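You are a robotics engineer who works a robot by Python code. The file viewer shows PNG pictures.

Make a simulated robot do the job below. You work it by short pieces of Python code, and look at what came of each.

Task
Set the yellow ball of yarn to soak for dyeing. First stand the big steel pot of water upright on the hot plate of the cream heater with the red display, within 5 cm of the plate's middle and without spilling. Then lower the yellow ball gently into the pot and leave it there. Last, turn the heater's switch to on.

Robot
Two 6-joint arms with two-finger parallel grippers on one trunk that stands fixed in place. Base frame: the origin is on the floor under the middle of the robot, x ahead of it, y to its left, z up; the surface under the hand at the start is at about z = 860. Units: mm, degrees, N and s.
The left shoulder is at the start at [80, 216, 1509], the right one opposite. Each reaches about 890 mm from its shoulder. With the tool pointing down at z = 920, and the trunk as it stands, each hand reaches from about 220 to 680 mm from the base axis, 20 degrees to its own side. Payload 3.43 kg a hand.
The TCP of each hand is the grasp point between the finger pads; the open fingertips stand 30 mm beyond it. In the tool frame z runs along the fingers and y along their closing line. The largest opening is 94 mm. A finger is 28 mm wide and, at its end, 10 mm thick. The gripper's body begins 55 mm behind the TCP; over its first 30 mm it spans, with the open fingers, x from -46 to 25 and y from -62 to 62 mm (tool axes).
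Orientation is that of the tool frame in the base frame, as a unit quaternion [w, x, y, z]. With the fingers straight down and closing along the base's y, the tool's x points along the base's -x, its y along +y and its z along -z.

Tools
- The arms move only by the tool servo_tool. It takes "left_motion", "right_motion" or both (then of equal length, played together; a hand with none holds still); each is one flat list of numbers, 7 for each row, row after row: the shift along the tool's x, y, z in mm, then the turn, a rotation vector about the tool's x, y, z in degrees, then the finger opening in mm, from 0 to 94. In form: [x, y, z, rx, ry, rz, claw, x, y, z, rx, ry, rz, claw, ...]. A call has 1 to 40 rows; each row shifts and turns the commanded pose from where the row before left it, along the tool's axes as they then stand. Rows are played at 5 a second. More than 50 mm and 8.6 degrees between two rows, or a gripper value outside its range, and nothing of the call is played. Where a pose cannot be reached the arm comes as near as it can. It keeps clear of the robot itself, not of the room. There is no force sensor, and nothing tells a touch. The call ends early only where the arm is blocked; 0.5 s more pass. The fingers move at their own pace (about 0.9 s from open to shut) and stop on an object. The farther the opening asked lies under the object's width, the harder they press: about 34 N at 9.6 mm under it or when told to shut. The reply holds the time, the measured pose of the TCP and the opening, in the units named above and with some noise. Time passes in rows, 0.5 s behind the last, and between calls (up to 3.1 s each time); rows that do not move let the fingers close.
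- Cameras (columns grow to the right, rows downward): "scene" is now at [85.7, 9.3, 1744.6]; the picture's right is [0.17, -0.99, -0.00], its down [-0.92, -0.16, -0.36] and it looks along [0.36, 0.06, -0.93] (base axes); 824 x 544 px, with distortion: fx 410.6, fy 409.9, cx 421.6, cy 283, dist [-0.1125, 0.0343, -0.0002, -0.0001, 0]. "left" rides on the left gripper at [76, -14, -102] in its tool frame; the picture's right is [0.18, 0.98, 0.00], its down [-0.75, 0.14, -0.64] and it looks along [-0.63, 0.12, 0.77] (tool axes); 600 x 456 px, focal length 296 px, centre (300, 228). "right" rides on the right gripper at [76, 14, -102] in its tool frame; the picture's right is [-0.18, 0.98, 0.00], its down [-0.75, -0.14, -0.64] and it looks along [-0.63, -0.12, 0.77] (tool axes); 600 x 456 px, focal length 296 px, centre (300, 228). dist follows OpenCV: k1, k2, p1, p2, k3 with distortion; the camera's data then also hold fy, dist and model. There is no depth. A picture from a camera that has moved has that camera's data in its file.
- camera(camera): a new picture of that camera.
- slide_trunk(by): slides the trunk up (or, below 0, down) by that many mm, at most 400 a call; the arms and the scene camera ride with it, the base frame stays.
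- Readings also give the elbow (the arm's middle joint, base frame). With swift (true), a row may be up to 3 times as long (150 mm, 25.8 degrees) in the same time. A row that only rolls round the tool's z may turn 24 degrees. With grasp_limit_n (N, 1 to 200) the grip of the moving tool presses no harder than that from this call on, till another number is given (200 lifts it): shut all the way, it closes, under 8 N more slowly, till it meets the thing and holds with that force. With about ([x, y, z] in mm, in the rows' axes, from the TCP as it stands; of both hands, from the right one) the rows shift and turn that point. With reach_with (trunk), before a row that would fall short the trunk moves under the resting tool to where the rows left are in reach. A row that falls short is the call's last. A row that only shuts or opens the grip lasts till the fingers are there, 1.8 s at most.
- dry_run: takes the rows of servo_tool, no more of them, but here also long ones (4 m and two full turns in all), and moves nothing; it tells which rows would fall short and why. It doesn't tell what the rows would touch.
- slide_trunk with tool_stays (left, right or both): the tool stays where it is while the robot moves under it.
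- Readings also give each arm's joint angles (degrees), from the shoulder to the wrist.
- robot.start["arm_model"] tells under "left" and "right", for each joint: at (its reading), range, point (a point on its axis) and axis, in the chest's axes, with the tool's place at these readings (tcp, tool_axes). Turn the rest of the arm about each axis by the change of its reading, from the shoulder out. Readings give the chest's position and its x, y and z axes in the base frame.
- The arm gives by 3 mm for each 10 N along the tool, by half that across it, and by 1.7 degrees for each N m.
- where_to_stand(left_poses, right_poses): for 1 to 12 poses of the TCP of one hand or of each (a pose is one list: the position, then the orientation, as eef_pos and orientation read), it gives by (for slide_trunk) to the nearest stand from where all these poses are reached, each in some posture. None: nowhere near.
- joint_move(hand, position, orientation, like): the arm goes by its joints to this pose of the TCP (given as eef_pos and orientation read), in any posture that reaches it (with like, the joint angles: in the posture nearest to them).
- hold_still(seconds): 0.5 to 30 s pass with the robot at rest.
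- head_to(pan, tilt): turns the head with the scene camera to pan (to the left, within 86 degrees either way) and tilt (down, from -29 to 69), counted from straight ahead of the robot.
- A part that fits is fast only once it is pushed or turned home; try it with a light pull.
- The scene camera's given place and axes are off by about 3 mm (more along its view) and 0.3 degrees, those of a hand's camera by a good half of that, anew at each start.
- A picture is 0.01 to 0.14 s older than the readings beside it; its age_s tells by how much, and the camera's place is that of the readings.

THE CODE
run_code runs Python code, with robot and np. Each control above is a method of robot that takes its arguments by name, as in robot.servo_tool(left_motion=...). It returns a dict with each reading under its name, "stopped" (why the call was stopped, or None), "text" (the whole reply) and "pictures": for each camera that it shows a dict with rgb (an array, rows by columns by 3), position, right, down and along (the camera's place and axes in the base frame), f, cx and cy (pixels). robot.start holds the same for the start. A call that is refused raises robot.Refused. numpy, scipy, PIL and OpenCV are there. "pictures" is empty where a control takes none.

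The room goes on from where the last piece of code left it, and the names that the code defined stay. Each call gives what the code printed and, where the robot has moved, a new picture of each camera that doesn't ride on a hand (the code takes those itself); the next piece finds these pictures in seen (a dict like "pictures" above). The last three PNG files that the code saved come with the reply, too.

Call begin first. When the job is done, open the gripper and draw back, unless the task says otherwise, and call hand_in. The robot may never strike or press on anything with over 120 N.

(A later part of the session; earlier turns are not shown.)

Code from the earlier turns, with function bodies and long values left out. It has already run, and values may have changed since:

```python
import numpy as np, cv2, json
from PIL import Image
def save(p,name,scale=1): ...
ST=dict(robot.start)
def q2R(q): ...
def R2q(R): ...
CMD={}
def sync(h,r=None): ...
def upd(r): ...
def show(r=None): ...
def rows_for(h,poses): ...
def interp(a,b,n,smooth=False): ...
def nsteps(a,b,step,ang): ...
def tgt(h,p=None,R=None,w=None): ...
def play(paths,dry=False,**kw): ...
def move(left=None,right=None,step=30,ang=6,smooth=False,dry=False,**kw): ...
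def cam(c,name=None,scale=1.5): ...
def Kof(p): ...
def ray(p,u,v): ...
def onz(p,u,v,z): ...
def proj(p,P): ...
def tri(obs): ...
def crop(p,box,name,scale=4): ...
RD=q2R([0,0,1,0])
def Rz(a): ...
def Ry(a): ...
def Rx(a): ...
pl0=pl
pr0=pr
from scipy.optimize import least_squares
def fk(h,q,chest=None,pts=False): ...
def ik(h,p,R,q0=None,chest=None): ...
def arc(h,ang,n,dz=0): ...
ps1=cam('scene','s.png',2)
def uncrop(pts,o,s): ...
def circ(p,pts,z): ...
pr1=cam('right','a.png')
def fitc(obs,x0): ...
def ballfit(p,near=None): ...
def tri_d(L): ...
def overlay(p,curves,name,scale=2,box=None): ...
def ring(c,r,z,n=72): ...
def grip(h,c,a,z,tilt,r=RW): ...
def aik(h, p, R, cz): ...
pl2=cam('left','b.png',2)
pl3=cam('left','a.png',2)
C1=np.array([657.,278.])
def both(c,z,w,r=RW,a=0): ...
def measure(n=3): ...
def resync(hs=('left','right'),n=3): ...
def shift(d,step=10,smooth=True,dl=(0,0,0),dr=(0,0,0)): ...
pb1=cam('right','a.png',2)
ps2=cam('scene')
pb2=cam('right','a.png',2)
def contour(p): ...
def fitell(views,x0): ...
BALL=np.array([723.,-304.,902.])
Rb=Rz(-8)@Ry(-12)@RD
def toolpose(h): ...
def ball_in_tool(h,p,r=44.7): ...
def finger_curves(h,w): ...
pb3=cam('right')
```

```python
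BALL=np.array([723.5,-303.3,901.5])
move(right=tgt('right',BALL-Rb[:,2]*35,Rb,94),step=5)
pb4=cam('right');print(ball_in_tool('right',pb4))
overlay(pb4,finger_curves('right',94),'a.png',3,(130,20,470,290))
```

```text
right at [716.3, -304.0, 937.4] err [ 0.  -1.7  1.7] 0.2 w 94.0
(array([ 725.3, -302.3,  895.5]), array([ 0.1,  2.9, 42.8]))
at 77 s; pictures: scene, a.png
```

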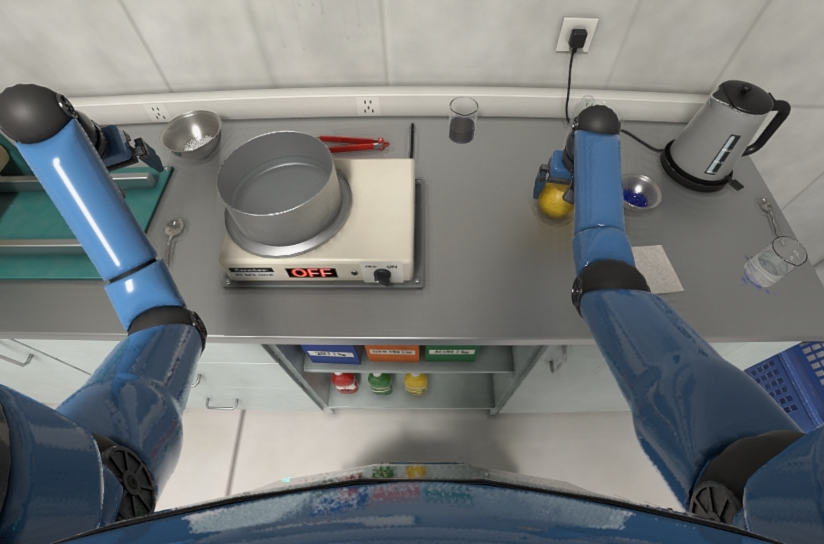

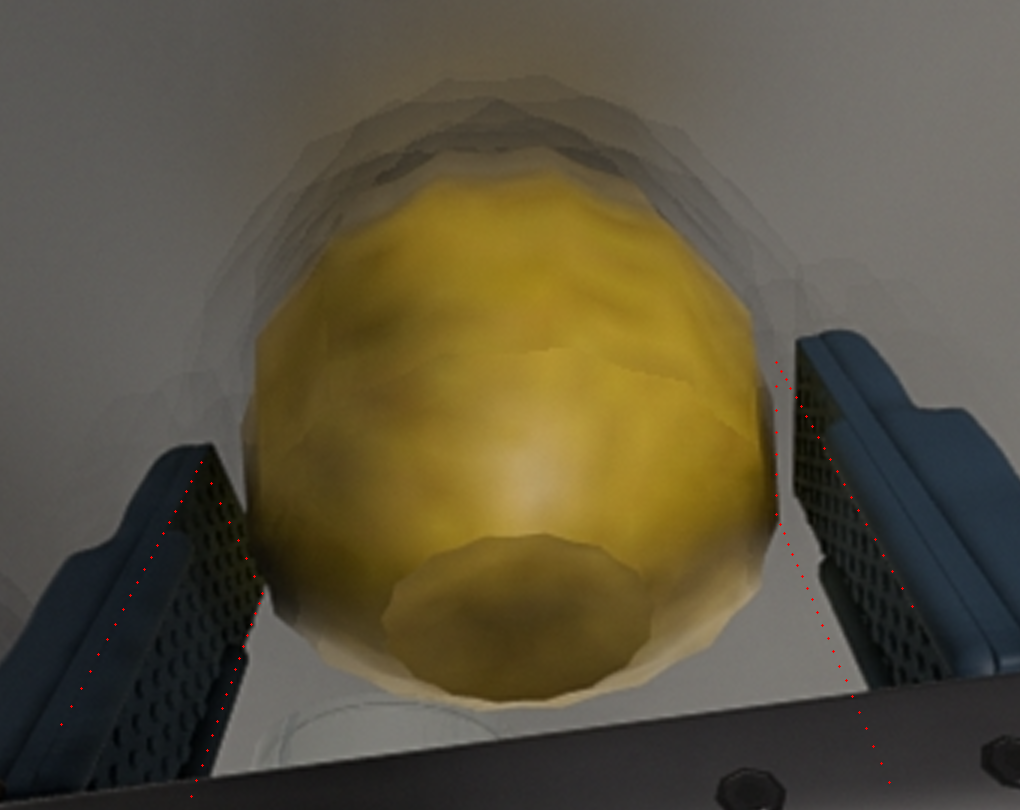

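```python
MOUNT={}
for h,p0 in(('left',pl0),('right',pr0)):
    sgn=1 if h=='right' else -1
    M=np.array([[-.1835*sgn,.983,0],[-.754,-.1408*sgn,-.6416],[-.6307,-.1178*sgn,.767]]).T
    U,S,Vt=np.linalg.svd(M);MOUNT[h]=(np.array([76.,14*sgn,-102]),U@Vt)
def toolcam(h,p):
    q=dict(p);o,M=MOUNT[h];q['position']=o;q['right'],q['down'],q['along']=M[:,0],M[:,1],M[:,2];return q
def ball_tool(h,p,r=44.7):
    q=toolcam(h,p);d,a=ballfit(q);return np.round(q['position']+d*r/np.sin(a),1)
def fcur(w):
    return [(np.array([[x,s*w/2,z] for x in(-14,14) for z in np.linspace(-30,30,21)]+[[x,s*w/2,30] for x in np.linspace(-14,14,8)]),(255,0,0)) for s in(-1,1)]
print(ball_tool('right',pb3),ball_tool('right',pb4))
overlay(toolcam('right',pb4),fcur(94),'b.png',3,(130,20,470,290))
dy=ball_tool('right',pb4)[1]-.4
if abs(dy)<2:
    move(right=tgt('right',BALL-Rb[:,2]*5+Rb[:,1]*dy,Rb,94),step=4)
pb5=cam('right','a.png',2);print(ball_tool('right',pb5))
```

```text
[-1.7  0.  67.6] [-1.1 -0.3 41.4]
right at [722.8, -303.2, 908.1] err [0.4 0.6 1.7] 0.2 w 94.0
[-1.9 -0.9 20. ]
at 79 s; pictures: scene, b.png, a.png
```

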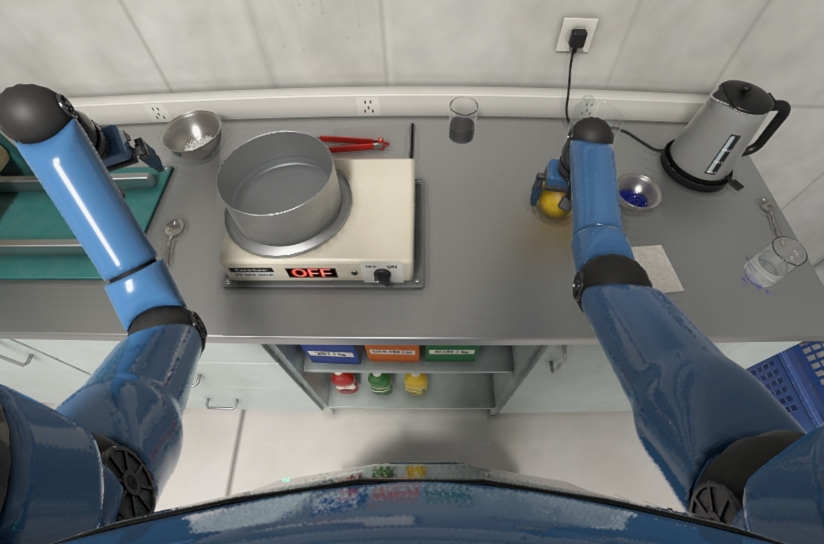

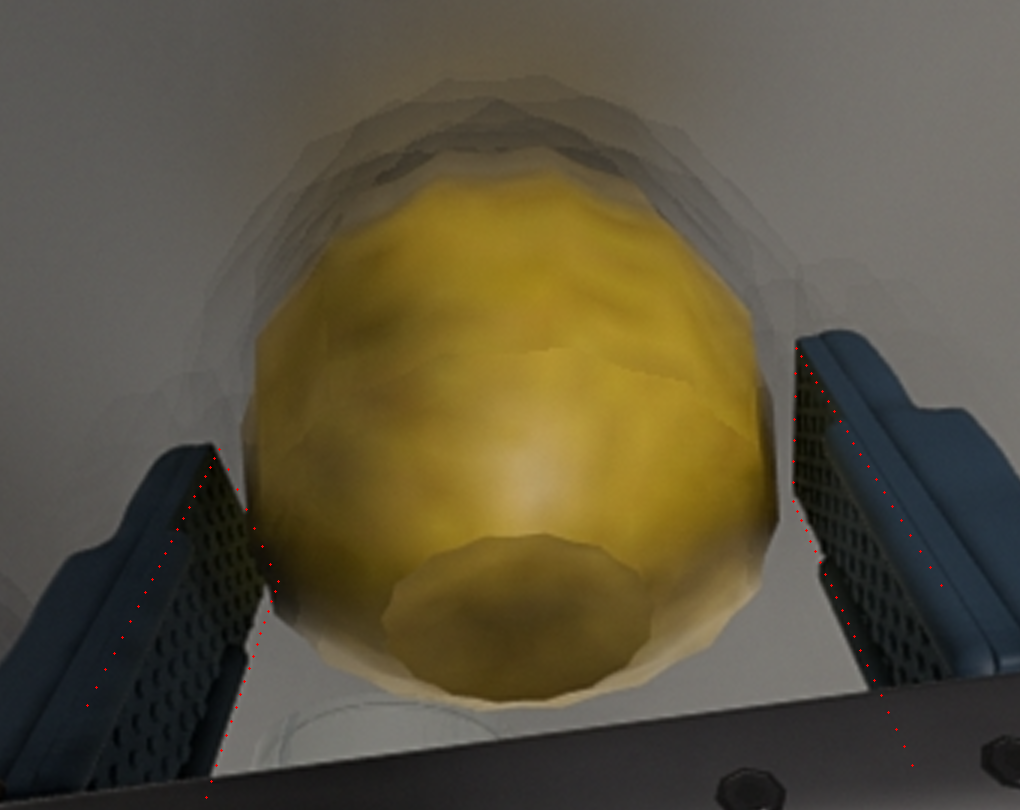

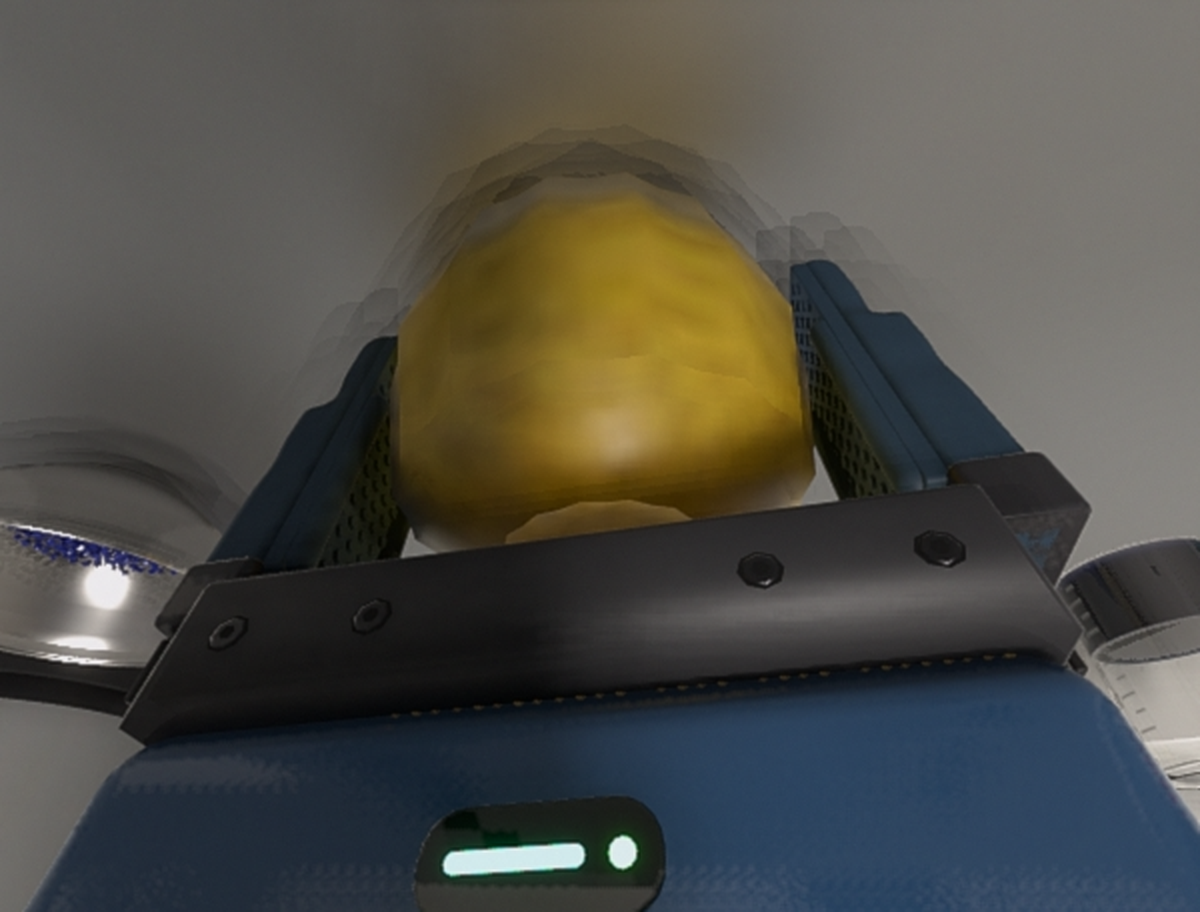

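```python
play({'right':[tgt('right',w=0)]},grasp_limit_n=15)
r=upd(robot.hold_still(seconds=1));print(r['right_width'],r['right_eef_pos'])
zpick=CMD['right'][0][2]
move(right=tgt('right',CMD['right'][0]+[-10,0,45]),step=10,smooth=True)
pb6=cam('right','a.png',1.5);show()
```

```text
right at [721.8, -303.7, 906.1] err [-0.6  0.1 -0.3] 0.3 w 76.6
70.4 [721.8, -304.1, 905.7]
right at [712.2, -304.8, 953.0] err [-0.2 -1.   1.6] 0.3 w 64.8
left [601.8, 519.5, 1117.7] [0.252, -0.209, 0.943, 0.054] w 93.9 j [31.4, 39.5, 0.0, 97.8, 3.6, -107.7, -4.4] elb [301.4, 349.6, 1090.6]
right [712.2, -304.8, 953.0] [0.102, 0.07, 0.992, -0.007] w 64.8 j [8.0, 44.2, 0.0, 60.1, 0.0, -92.4, 0.0] elb [356.9, -258.5, 1110.1]
t 84.3 stopped None chest [0.6, -0.6, 1344.1]
at 84 s; pictures: scene, a.png
```

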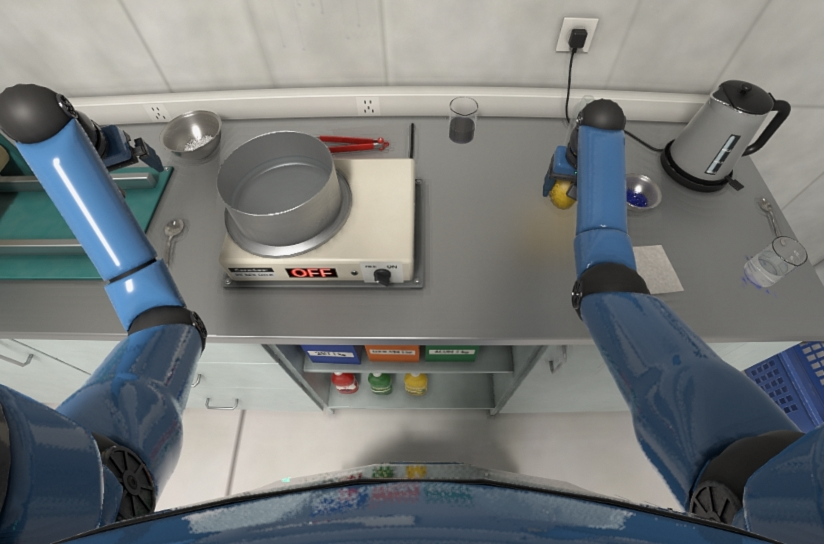

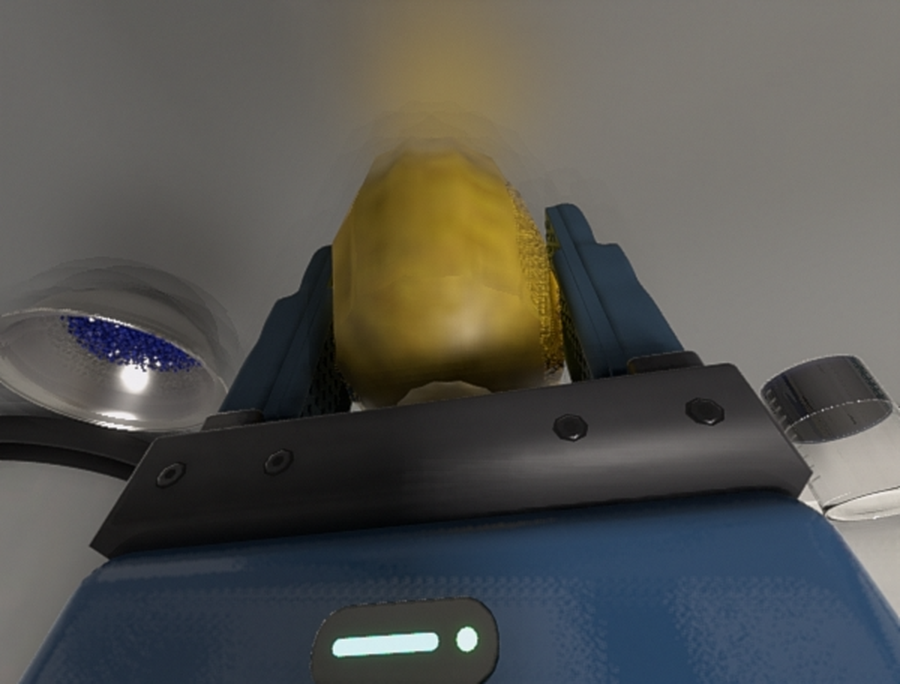

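```python
r=upd(robot.hold_still(seconds=1));print(r['right_width'])
move(right=tgt('right',CMD['right'][0]+[0,0,-30]),step=10,smooth=True)
play({'right':[tgt('right',w=0)]},grasp_limit_n=9)
for i in range(3):
    r=upd(robot.hold_still(seconds=1));print(r['right_width'])
pb7=cam('right','a.png',1.5)
```

```text
64.0
right at [711.3, -305.4, 922.9] err [-1.1 -1.6  1.5] 0.4 w 63.5
right at [712.4, -304.6, 923.1] err [ 0.  -0.8  1.7] 0.4 w 64.4
64.7
64.7
64.7
at 90 s; pictures: scene, a.png
```

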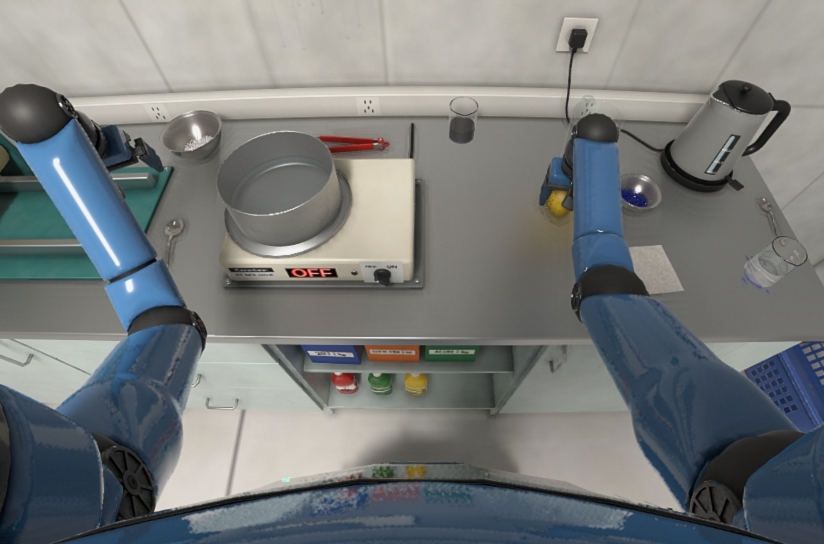

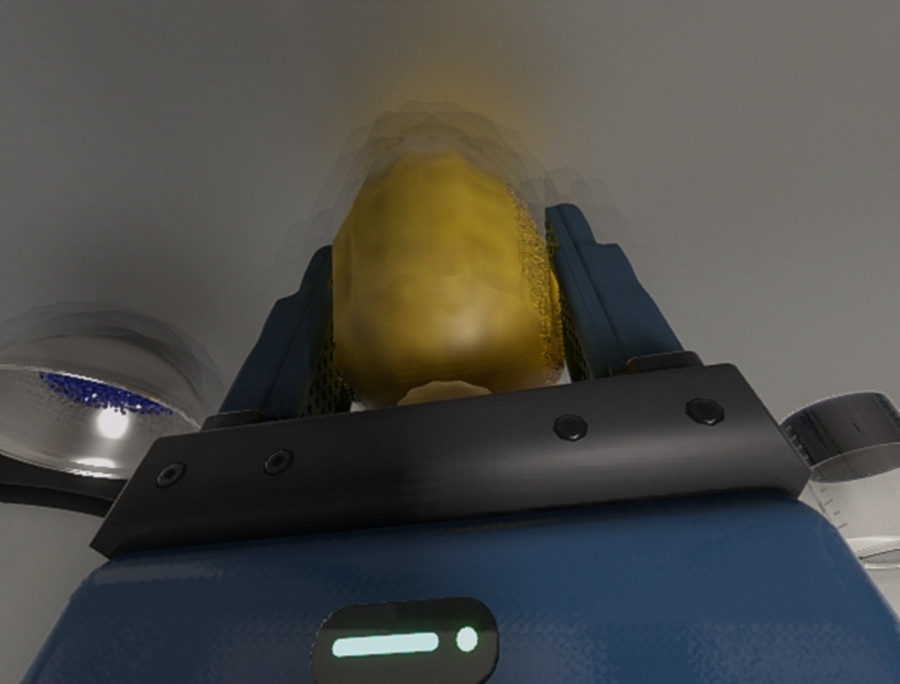

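```python
Rb2=Rz(-15)@Ry(-12)@RD
move(right=tgt('right',CMD['right'][0]+[-10,0,25]),step=12,smooth=True)
move(right=tgt('right',[590,-135,945],Rb2),step=22,smooth=True)
move(right=tgt('right',[590,-135,zpick+0.5],Rb2),step=7,smooth=True)
cam('right','a.png',1.2)
play({'right':[tgt('right',w=w) for w in(70,75,80,85,90,94,94,94)]})
r=upd(robot.hold_still(seconds=1.5))
cam('right','b.png',1.2);show()
```

```text
right at [703.1, -304.5, 945.6] err [ 0.7 -0.7 -0.8] 0.4 w 64.7
right at [589.5, -134.8, 945.9] err [-0.5  0.2  0.9] 0.4 w 64.7
right at [589.5, -135.2, 908.3] err [-0.5 -0.2  1.4] 0.4 w 64.7
right at [589.4, -135.7, 907.9] err [-0.6 -0.7  1. ] 0.3 w 94.2
left [601.7, 519.6, 1117.8] [0.252, -0.209, 0.943, 0.053] w 93.9 j [31.4, 39.5, 0.0, 97.8, 3.6, -107.7, -4.4] elb [301.4, 349.6, 1090.6]
right [589.4, -135.7, 907.8] [0.104, 0.128, 0.986, -0.015] w 94.2 j [-11.0, 21.8, 0.0, 90.5, -5.4, -101.4, 24.4] elb [244.3, -182.2, 1022.1]
t 102.2 stopped None chest [0.4, -0.5, 1344.1]
at 102 s; pictures: scene, a.png, b.png
```

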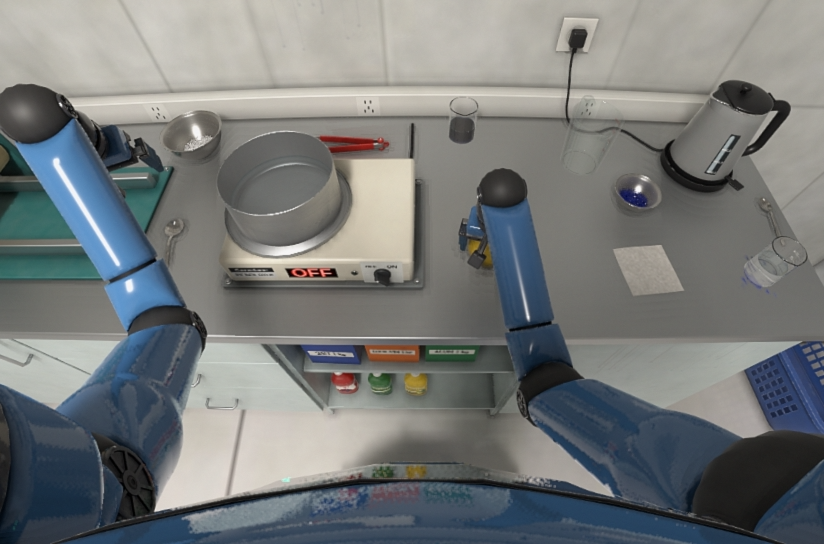

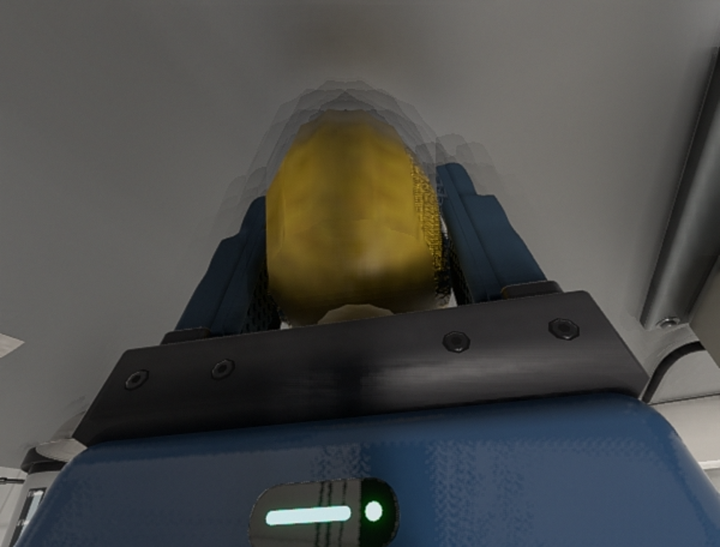

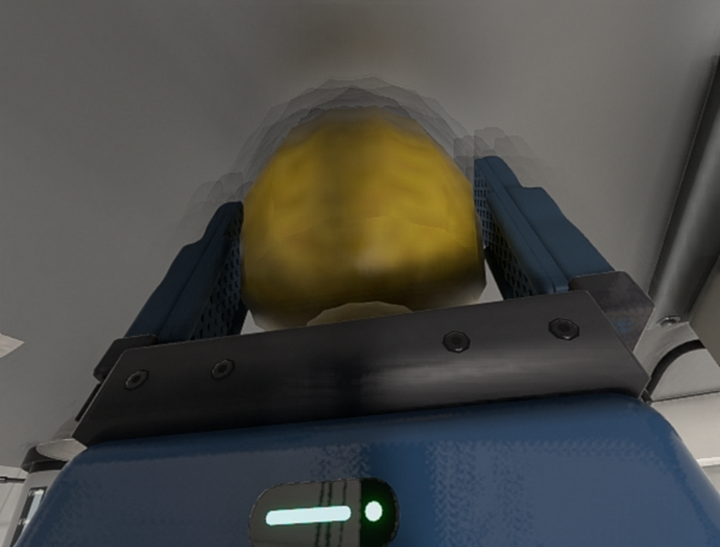

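```python
move(right=tgt('right',CMD['right'][0]-Rb2[:,2]*70),step=8,smooth=True)
pb8=cam('right','a.png',1.2);B2=ball_in_tool('right',pb8)[0];print(B2)
move(right=tgt('right',[600,-440,1030],Rz(-20)@Ry(-30)@RD),step=30)
r=upd(robot.slide_trunk(by=40,tool_stays='both'));resync(n=1)
Rl=Rz(-30)@Ry(-7)@RD
W=[tgt('left',[620,280,1125],Ry(-32)@RD),tgt('left',[600,0,1110],Rz(-25)@Ry(-30)@RD),tgt('left',[585,-133,990],Rl)]
play({'left':W},dry=True);show()
```

```text
right at [573.2, -130.8, 976.5] err [-2.7  0.4  1.1] 0.3 w 94.2
[ 594.6 -136.   897. ]
right at [597.2, -439.8, 1032.9] err [-2.8  0.2  2.9] 0.3 w 94.2
left offset [-0.8 -0.3  1. ]
right offset [-2.6  1.   2.1]
every row is in reach
left [601.1, 519.1, 1119.1] [0.251, -0.21, 0.944, 0.053] w 93.9 j [31.4, 35.7, 0.0, 96.6, 3.5, -102.7, -4.8] elb [288.3, 340.6, 1111.8]
right [597.4, -439.0, 1032.1] [0.256, 0.17, 0.951, -0.045] w 94.2 j [24.1, 23.2, 0.0, 100.5, 2.0, -93.7, -3.2] elb [242.7, -288.8, 1065.2]
t 110.3 stopped None chest [-0.2, -0.7, 1383.1]
at 110 s; pictures: scene, a.png
```

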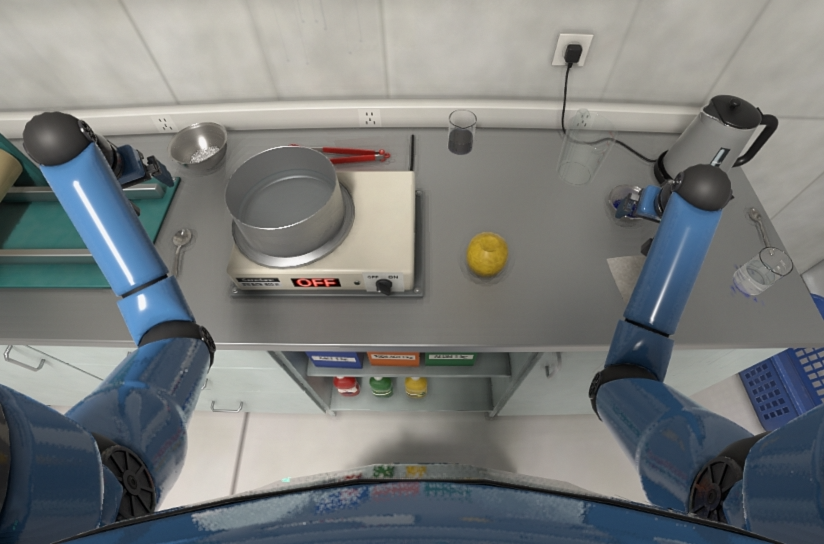

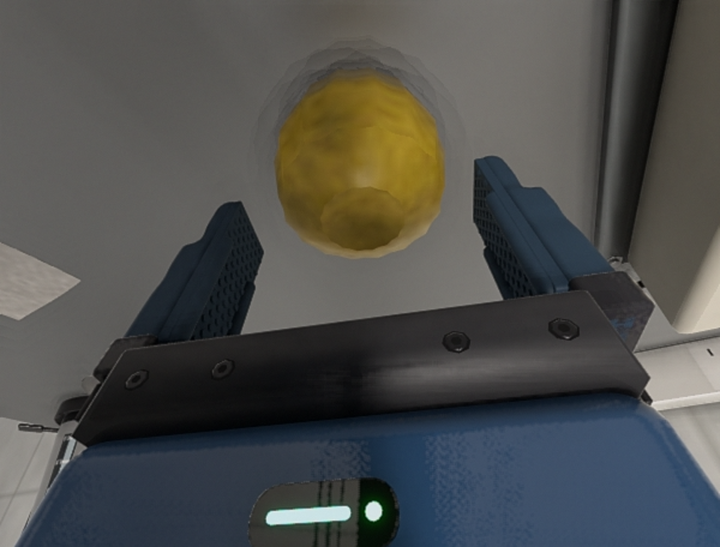

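```python
for w in W: move(left=w,step=30)
B2=np.array([592.,-135.5,901.5])
print(ik('left',B2-Rl[:,2]*5,Rl))
move(left=tgt('left',B2-Rl[:,2]*62,Rl),step=10)
pc1=cam('left');print(ball_tool('left',pc1),ball_in_tool('left',pc1))
overlay(toolcam('left',pc1),fcur(94),'a.png',3,(130,20,470,290));show()
```

```text
left at [620.2, 279.5, 1124.5] err [ 0.2 -0.5 -0.5] 0.3 w 93.9
left at [599.5, 0.1, 1109.1] err [-0.5  0.1 -0.9] 0.5 w 93.9
left at [586.0, -132.8, 988.4] err [ 1.   0.2 -1.6] 0.3 w 93.9
(array([-34.6,  44. ,   0. ,  45.7,  -0.5, -82.8,   4.6]), 0.0)
left at [585.6, -132.0, 962.3] err [ 0.1 -0.3 -0.7] 0.3 w 93.9
[-6.6 -0.5 69.3] (array([ 597.6, -139.1,  894. ]), array([-5.8, -0.1, 69.5]))
left [585.6, -132.0, 962.3] [0.057, 0.257, 0.965, -0.016] w 93.9 j [-34.7, 42.2, 0.0, 59.0, -0.5, -94.5, 4.7] elb [302.6, 61.4, 1140.1]
right [597.6, -440.3, 1033.7] [0.256, 0.17, 0.951, -0.045] w 94.2 j [24.1, 23.2, 0.0, 100.5, 2.0, -93.7, -3.2] elb [242.7, -288.8, 1065.2]
t 118.1 stopped None chest [-0.2, -0.9, 1383.1]
at 118 s; pictures: scene, a.png
```

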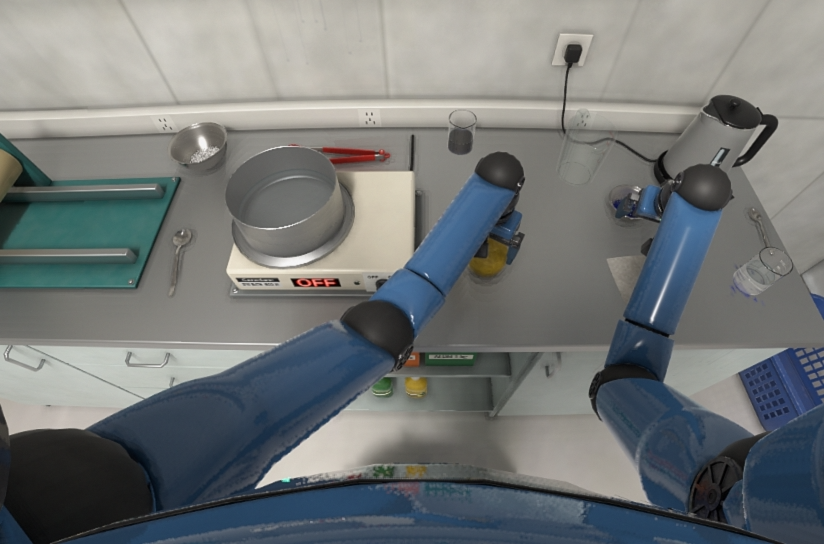

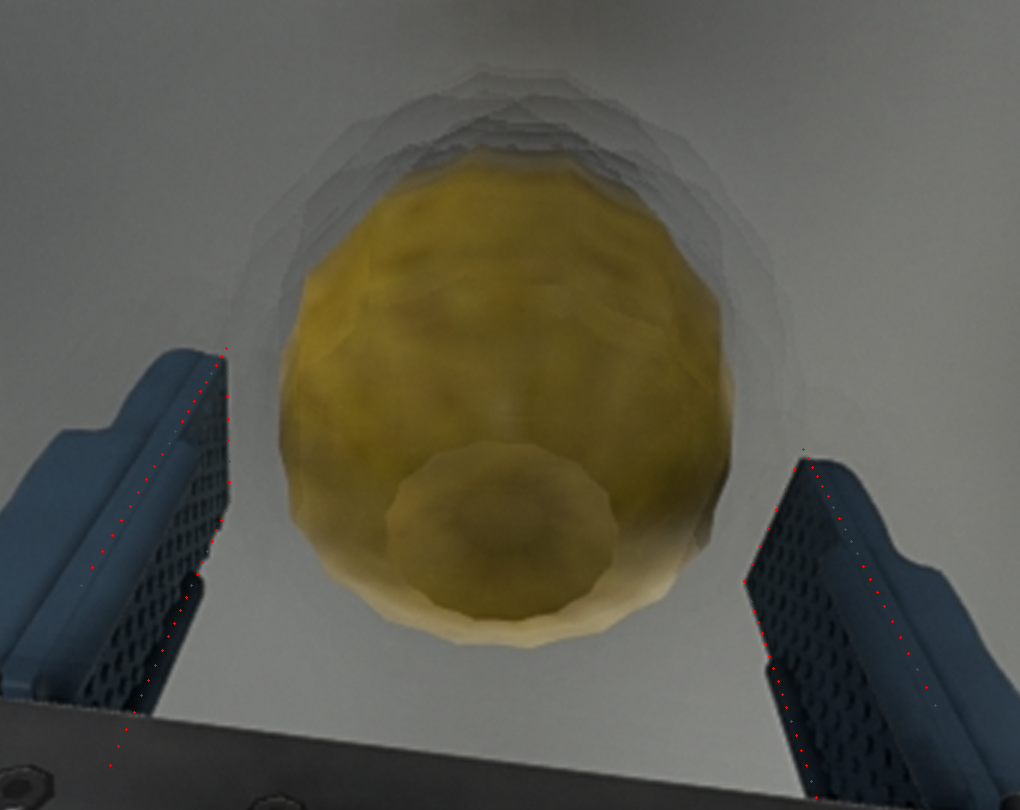

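```python
B2=B2+Rl[:,0]*-1.5+Rl[:,1]*-.5
move(left=tgt('left',B2-Rl[:,2]*35,Rl),step=5)
pc2=cam('left');b=ball_tool('left',pc2);print(b)
assert abs(b[1])<2.5
move(left=tgt('left',B2-Rl[:,2]*6+Rl[:,1]*b[1],Rl),step=4)
cam('left','a.png',1.2)
play({'left':[tgt('left',w=60)]},grasp_limit_n=9)
for i in range(3):
    r=upd(robot.hold_still(seconds=1));print(r['left_width'],r['left_eef_pos'])
zpick2=r['left_eef_pos'][2]
move(left=tgt('left',CMD['left'][0]+[0,0,25]),step=8,smooth=True)
r=upd(robot.hold_still(seconds=1));print(r['left_width'])
pc3=cam('left','b.png',1.2)
```

```text
left at [590.8, -133.5, 936.2] err [ 1.5  1.  -0.2] 0.3 w 93.9
[-5.1 -0.5 42.8]
left at [592.5, -137.5, 906.7] err [ 0.3 -0.8 -0.9] 0.3 w 93.9
left at [592.9, -137.8, 906.7] err [ 0.7 -1.1 -0.9] 0.3 w 84.5
78.9 [592.6, -137.8, 906.4]
75.3 [592.6, -137.4, 906.5]
73.2 [593.0, -137.8, 906.6]
left at [593.5, -137.8, 930.5] err [ 1.3 -1.1 -2.1] 0.4 w 72.1
72.1
at 128 s; pictures: scene, a.png, b.png
```

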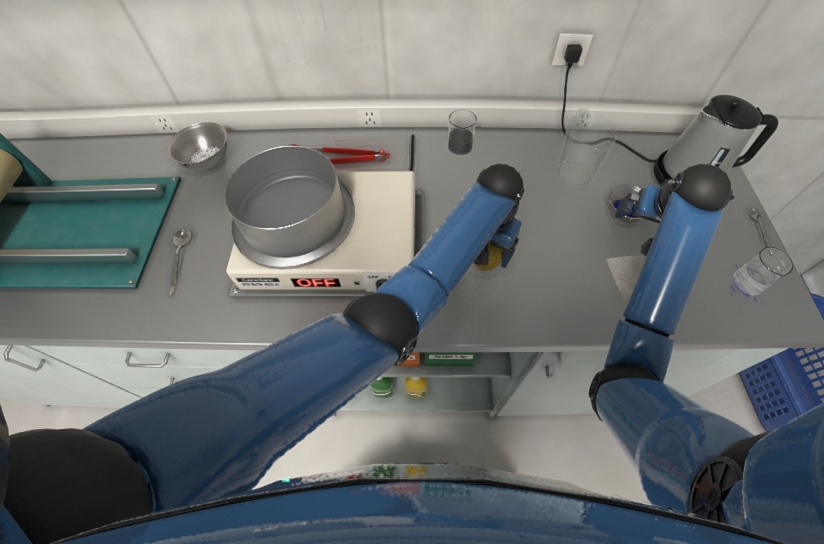

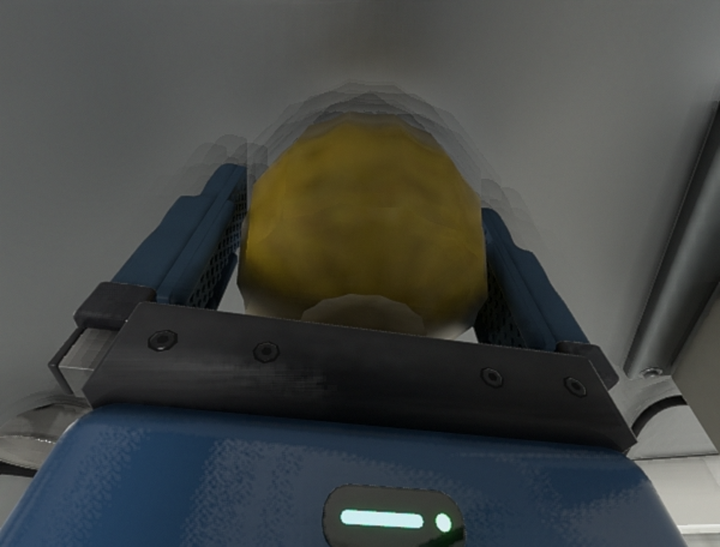

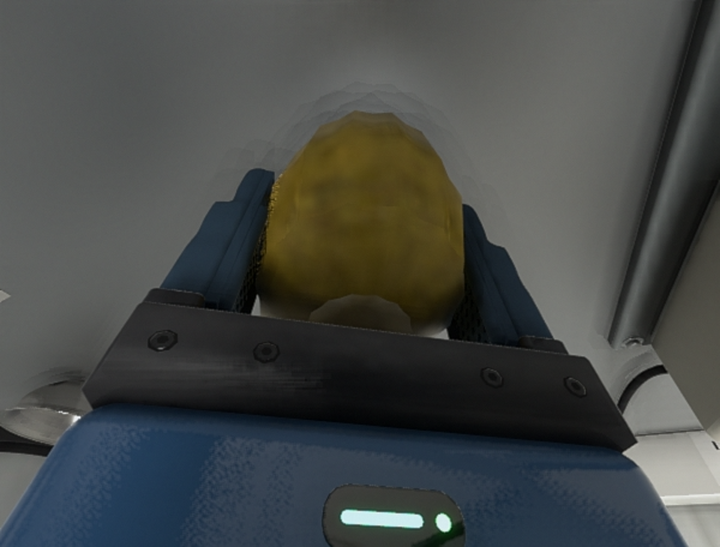

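```python
r=upd(robot.slide_trunk(by=115));resync(n=1)
Rp=Rz(6)@Ry(-7)@RD
W=[tgt('left',[610,-120,1130],Rl),tgt('left',[655,80,1130],Rz(-12)@Ry(-7)@RD),tgt('left',[657,278,1130],Rp)]
for w in W: print(ik('left',w[0],w[1]))
r=play({'left':W+[tgt('left',[657,278,1005],Rp)]},dry=True)
if 'every row' in r['text']:
    for w in W: move(left=w,step=22,smooth=True)
pc4=cam('left')
overlay(pc4,[(ring(C1,108.5,1052,120),(255,0,0))],'a.png',2);show()
```

```text
left offset [  1.   -1.4 113.3]
right offset [  0.6  -1.  115.2]
(array([-32.4,  46.5,   0. ,  60.3,  -0.3, -99.8,   2.4]), 0.0)
(array([ -13.3,   39.6,    0. ,   73.2,   -0.2, -105.9,    1.3]), 0.0)
(array([ 6.100e+00,  3.780e+01,  0.000e+00,  7.650e+01,  0.000e+00,
       -1.073e+02, -1.000e-01]), 0.0)
every row is in reach
left at [610.9, -118.4, 1129.9] err [ 0.9  1.6 -0.1] 0.4 w 72.0
left at [654.4, 80.9, 1129.0] err [-0.6  0.9 -1. ] 0.5 w 71.2
left at [656.2, 278.7, 1129.6] err [-0.8  0.7 -0.4] 0.4 w 71.2
left [656.2, 278.7, 1129.6] [0.06, -0.052, 0.997, 0.0] w 71.2 j [6.4, 38.0, 0.0, 76.4, 0.4, -107.6, -0.3] elb [333.2, 241.5, 1237.7]
right [598.3, -439.9, 1147.3] [0.255, 0.171, 0.951, -0.045] w 94.2 j [24.1, 23.2, 0.0, 100.4, 2.0, -93.7, -3.2] elb [241.2, -289.4, 1182.1]
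t 139.9 stopped None chest [-0.1, 0.2, 1499.6]
at 140 s; pictures: scene, a.png
```

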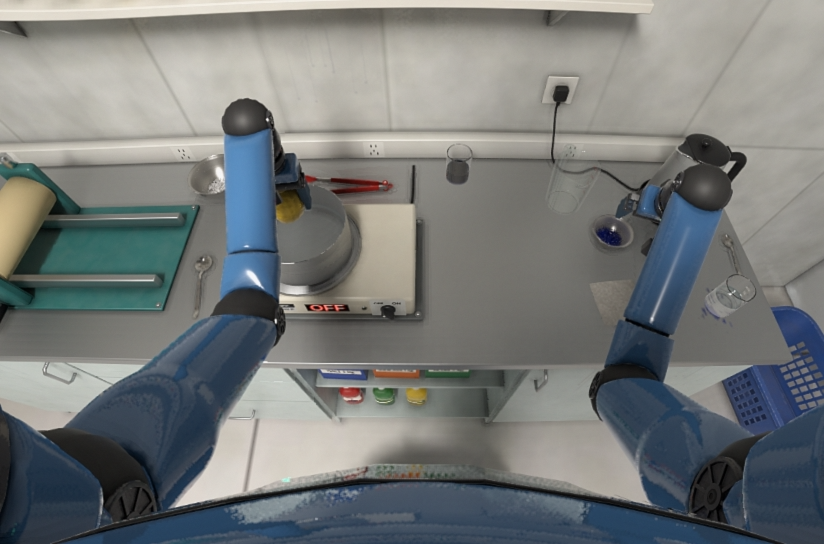

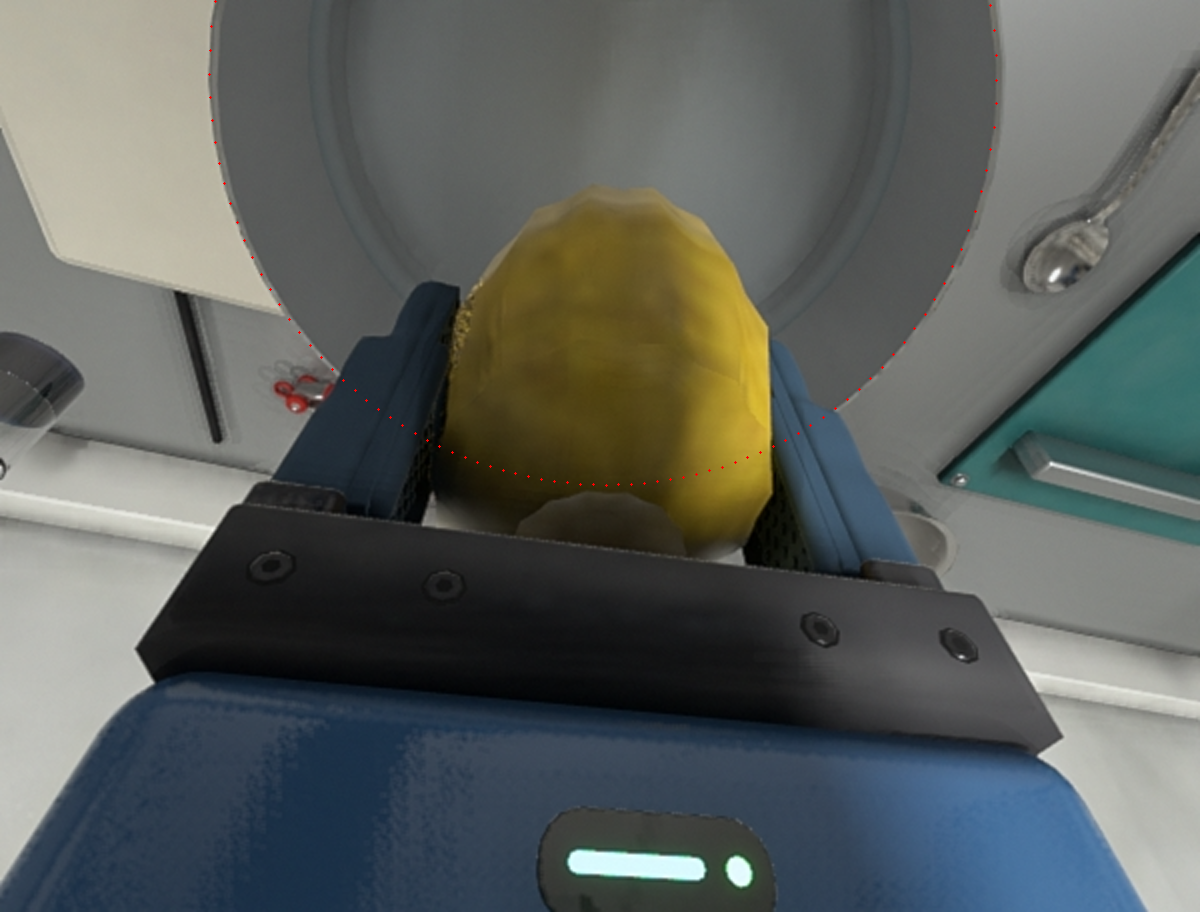

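```python
move(left=tgt('left',[659,278,1040]),step=10,smooth=True)
move(left=tgt('left',[659,278,1014]),step=4,smooth=True)
pa=cam('left','a.png',1.2)
def ballrow(p):
    c=contour(p);return c[:,1].min(),c[:,1].max(),np.round(c.mean(0),1)
print(ballrow(pc4),ballrow(pa))
for z in(1011,1008,1006):
    move(left=tgt('left',[659,278,z]),step=2)
    pa=cam('left');print(z,ballrow(pa))
save(pa,'b.png',1.2);show()
```

```text
left at [658.8, 279.4, 1039.0] err [-0.2  1.4 -1. ] 0.4 w 71.1
left at [658.3, 278.4, 1013.2] err [-0.7  0.4 -0.8] 0.4 w 71.1
(np.int32(102), np.int32(272), array([311. , 191.4])) (np.int32(107), np.int32(269), array([313.8, 189.9]))
left at [657.5, 278.2, 1010.7] err [-1.5  0.2 -0.3] 0.4 w 71.1
1011 (np.int32(107), np.int32(270), array([313.5, 191.4]))
left at [659.1, 279.9, 1008.5] err [0.1 1.9 0.5] 0.4 w 71.1
1008 (np.int32(108), np.int32(270), array([315.2, 192.4]))
left at [659.5, 280.2, 1005.1] err [ 0.5  2.2 -0.9] 0.4 w 71.1
1006 (np.int32(110), np.int32(270), array([314.2, 190.9]))
left [659.5, 280.2, 1005.1] [0.06, -0.052, 0.997, 0.0] w 71.1 j [6.4, 35.1, 0.0, 58.9, 0.4, -87.2, -0.4] elb [318.4, 241.8, 1220.9]
right [598.0, -439.9, 1147.4] [0.255, 0.171, 0.951, -0.045] w 94.2 j [24.1, 23.2, 0.0, 100.4, 2.0, -93.7, -3.2] elb [241.2, -289.4, 1182.1]
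t 147.6 stopped None chest [-0.4, 0.1, 1499.6]
at 148 s; pictures: scene, a.png, b.png
```

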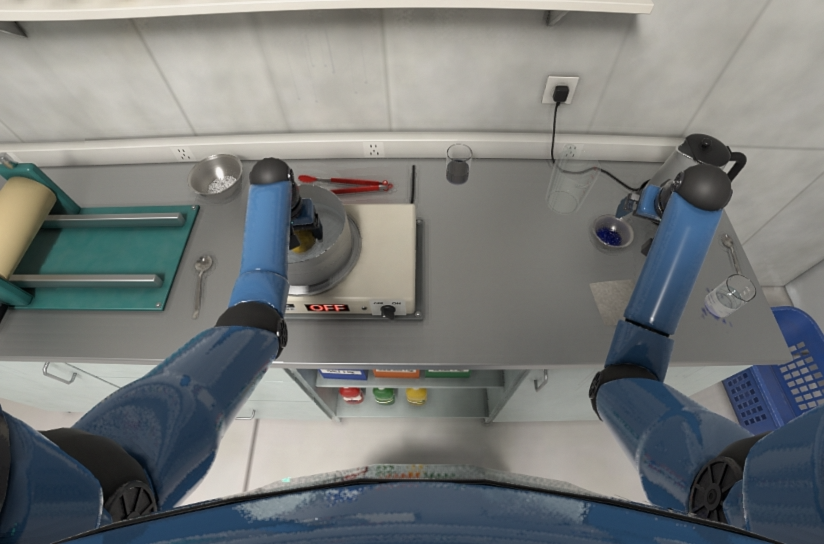

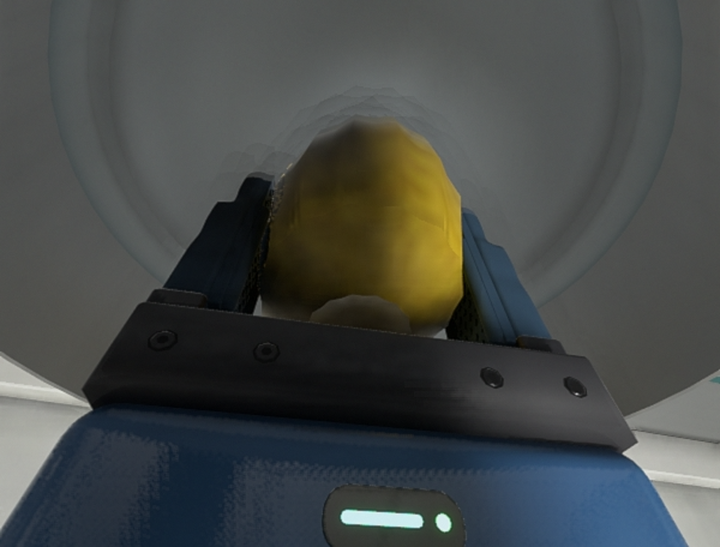

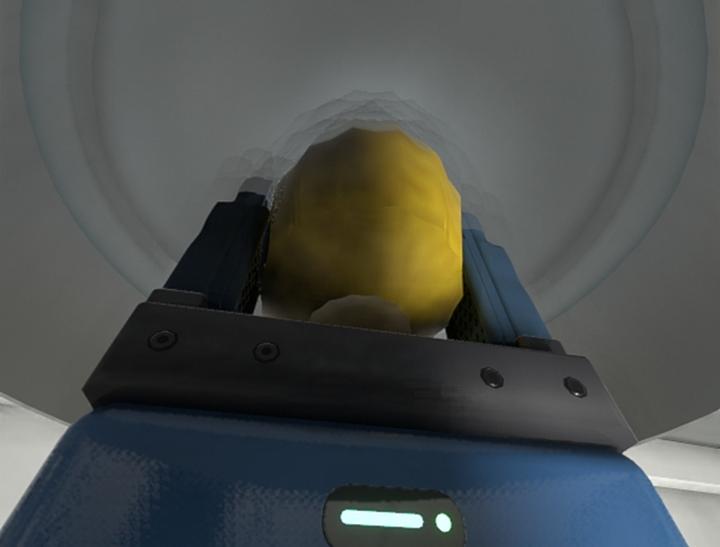

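```python
move(left=tgt('left',[659,278,1005]),step=2)
play({'left':[tgt('left',w=w) for w in(72,76,80,84,88,91,94,94,94)]})
r=upd(robot.hold_still(seconds=1.5))
cam('left','a.png',1.2)
move(left=tgt('left',CMD['left'][0]-Rp[:,2]*55),step=6,smooth=True)
move(left=tgt('left',[670,278,1135]),step=15,smooth=True)
pc5=cam('left','b.png',1.5);print(ball_in_tool('left',pc5));show()
```

```text
left at [658.4, 279.3, 1003.7] err [-0.6  1.3 -1.3] 0.4 w 71.1
left at [659.3, 279.4, 1003.8] err [ 0.3  1.4 -1.2] 0.6 w 93.8
left at [652.1, 279.2, 1058.4] err [-0.2  1.9 -1.2] 0.4 w 93.8
left at [671.0, 278.8, 1133.3] err [ 1.   0.8 -1.7] 0.4 w 93.8
(array([ 660.9,  280.3, 1007.5]), array([ 24.4,   3.1, 123.8]))
left [671.0, 278.8, 1133.3] [0.058, -0.052, 0.997, 0.001] w 93.8 j [6.3, 40.5, 0.0, 72.6, 0.3, -106.5, -0.2] elb [340.0, 245.7, 1246.2]
right [598.2, -439.9, 1147.3] [0.255, 0.171, 0.951, -0.045] w 94.2 j [24.1, 23.2, 0.0, 100.4, 2.0, -93.7, -3.2] elb [241.2, -289.4, 1182.1]
t 157.7 stopped None chest [-0.2, 0.2, 1499.6]
at 158 s; pictures: scene, a.png, b.png
```

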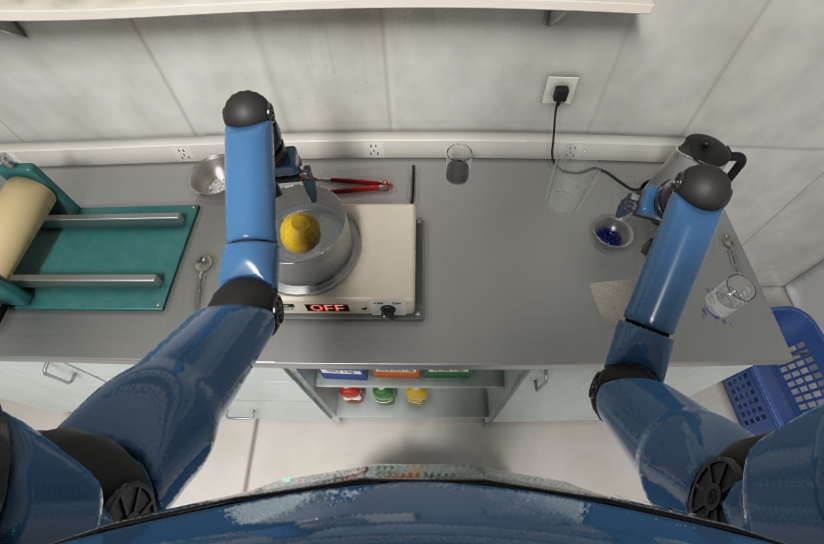

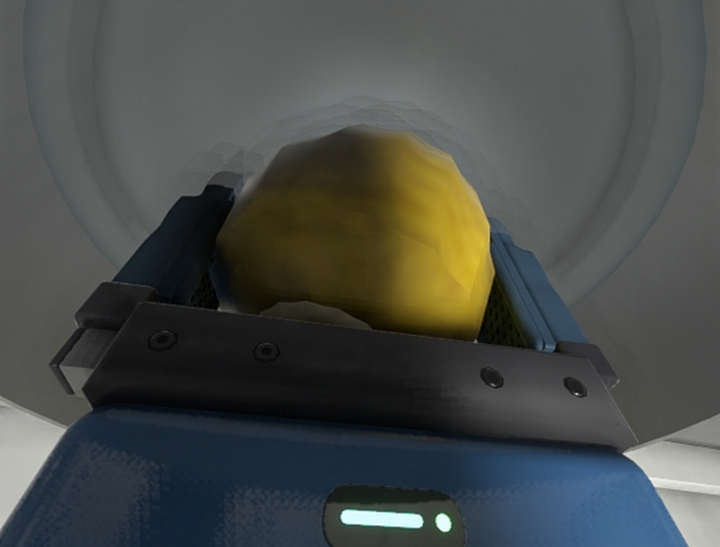

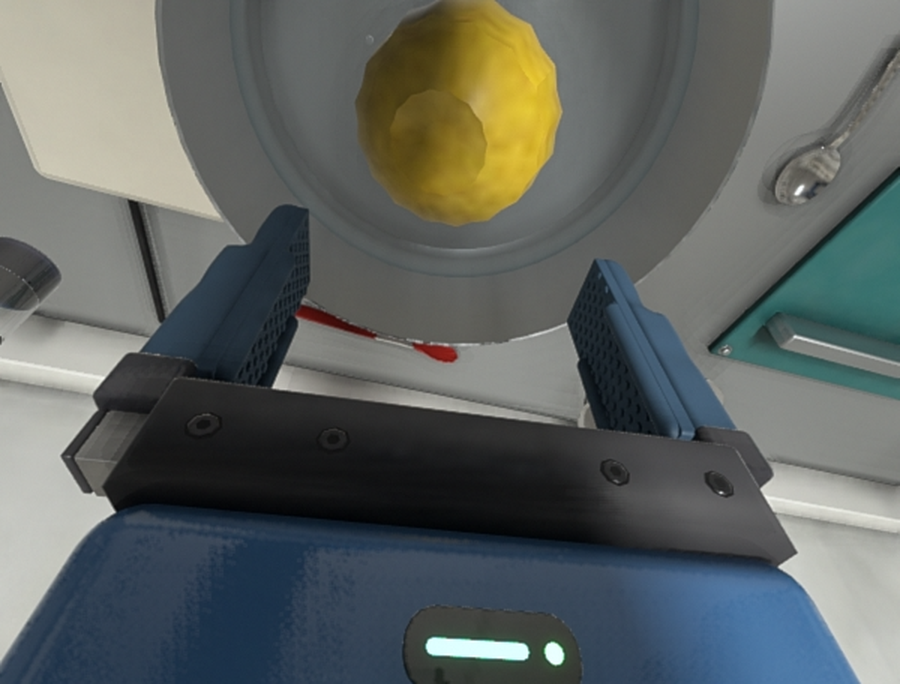

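```python
r=upd(robot.hold_still(seconds=6))
U=lambda u,v:uncrop([(u,v)],(0,0),2)[0]
for n,a,b in [('dot',(314,143),(701,246)),('pBR',(245,100),(581,180)),('pBL',(431,139),(757,214)),('pTL',(396,267),(757,366)),('pTR',(182,231),(562,333)),('lamp',(447,200),(790,287)),('ON',(247,207),(615,304)),('OFF',(352,227),(711,321)),('screw',(178,90),(515,171))]:
    X,e=tri([(pl2,*U(*a)),(pl3,*U(*b))]);print(n,np.round(X,1),e)
def cropr(p,box,name,s):
    im=Image.fromarray(p['rgb']).crop(box);im=im.resize((im.width*s,im.height*s),Image.BICUBIC);im.save(name)
cropr(pl2,(110,35,200,125),'a.png',10);cropr(pl3,(290,80,380,170),'b.png',10)
```

```text
dot [496.9  88.8 917.3] [array([ 0.1, -0.8]), array([-0.3,  0.7])]
pBR [520.7  41.5 873. ] [array([ 0.1, -0.5]), array([-0.2,  0.5])]
pBL [521.1 121.4 872.7] [array([ 0.2, -0.7]), array([-0.3,  0.6])]
pTL [522.7 122.2 948.2] [array([-0.1,  0.3]), array([ 0.1, -0.3])]
pTR [522.9  41.8 948.3] [array([ 0.1, -0.5]), array([-0.2,  0.5])]
lamp [519.5 135.6 909.8] [array([ 0.1, -0.3]), array([-0.2,  0.3])]
ON [520.7  61.3 932.5] [array([ 0.1, -0.6]), array([-0.2,  0.5])]
OFF [521.3 101.6 932.3] [array([ 0.1, -0.5]), array([-0.2,  0.4])]
screw [522.8  13.1 872.7] [array([ 0. , -0.4]), array([-0.1,  0.4])]
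at 164 s; pictures: scene, a.png, b.png
```

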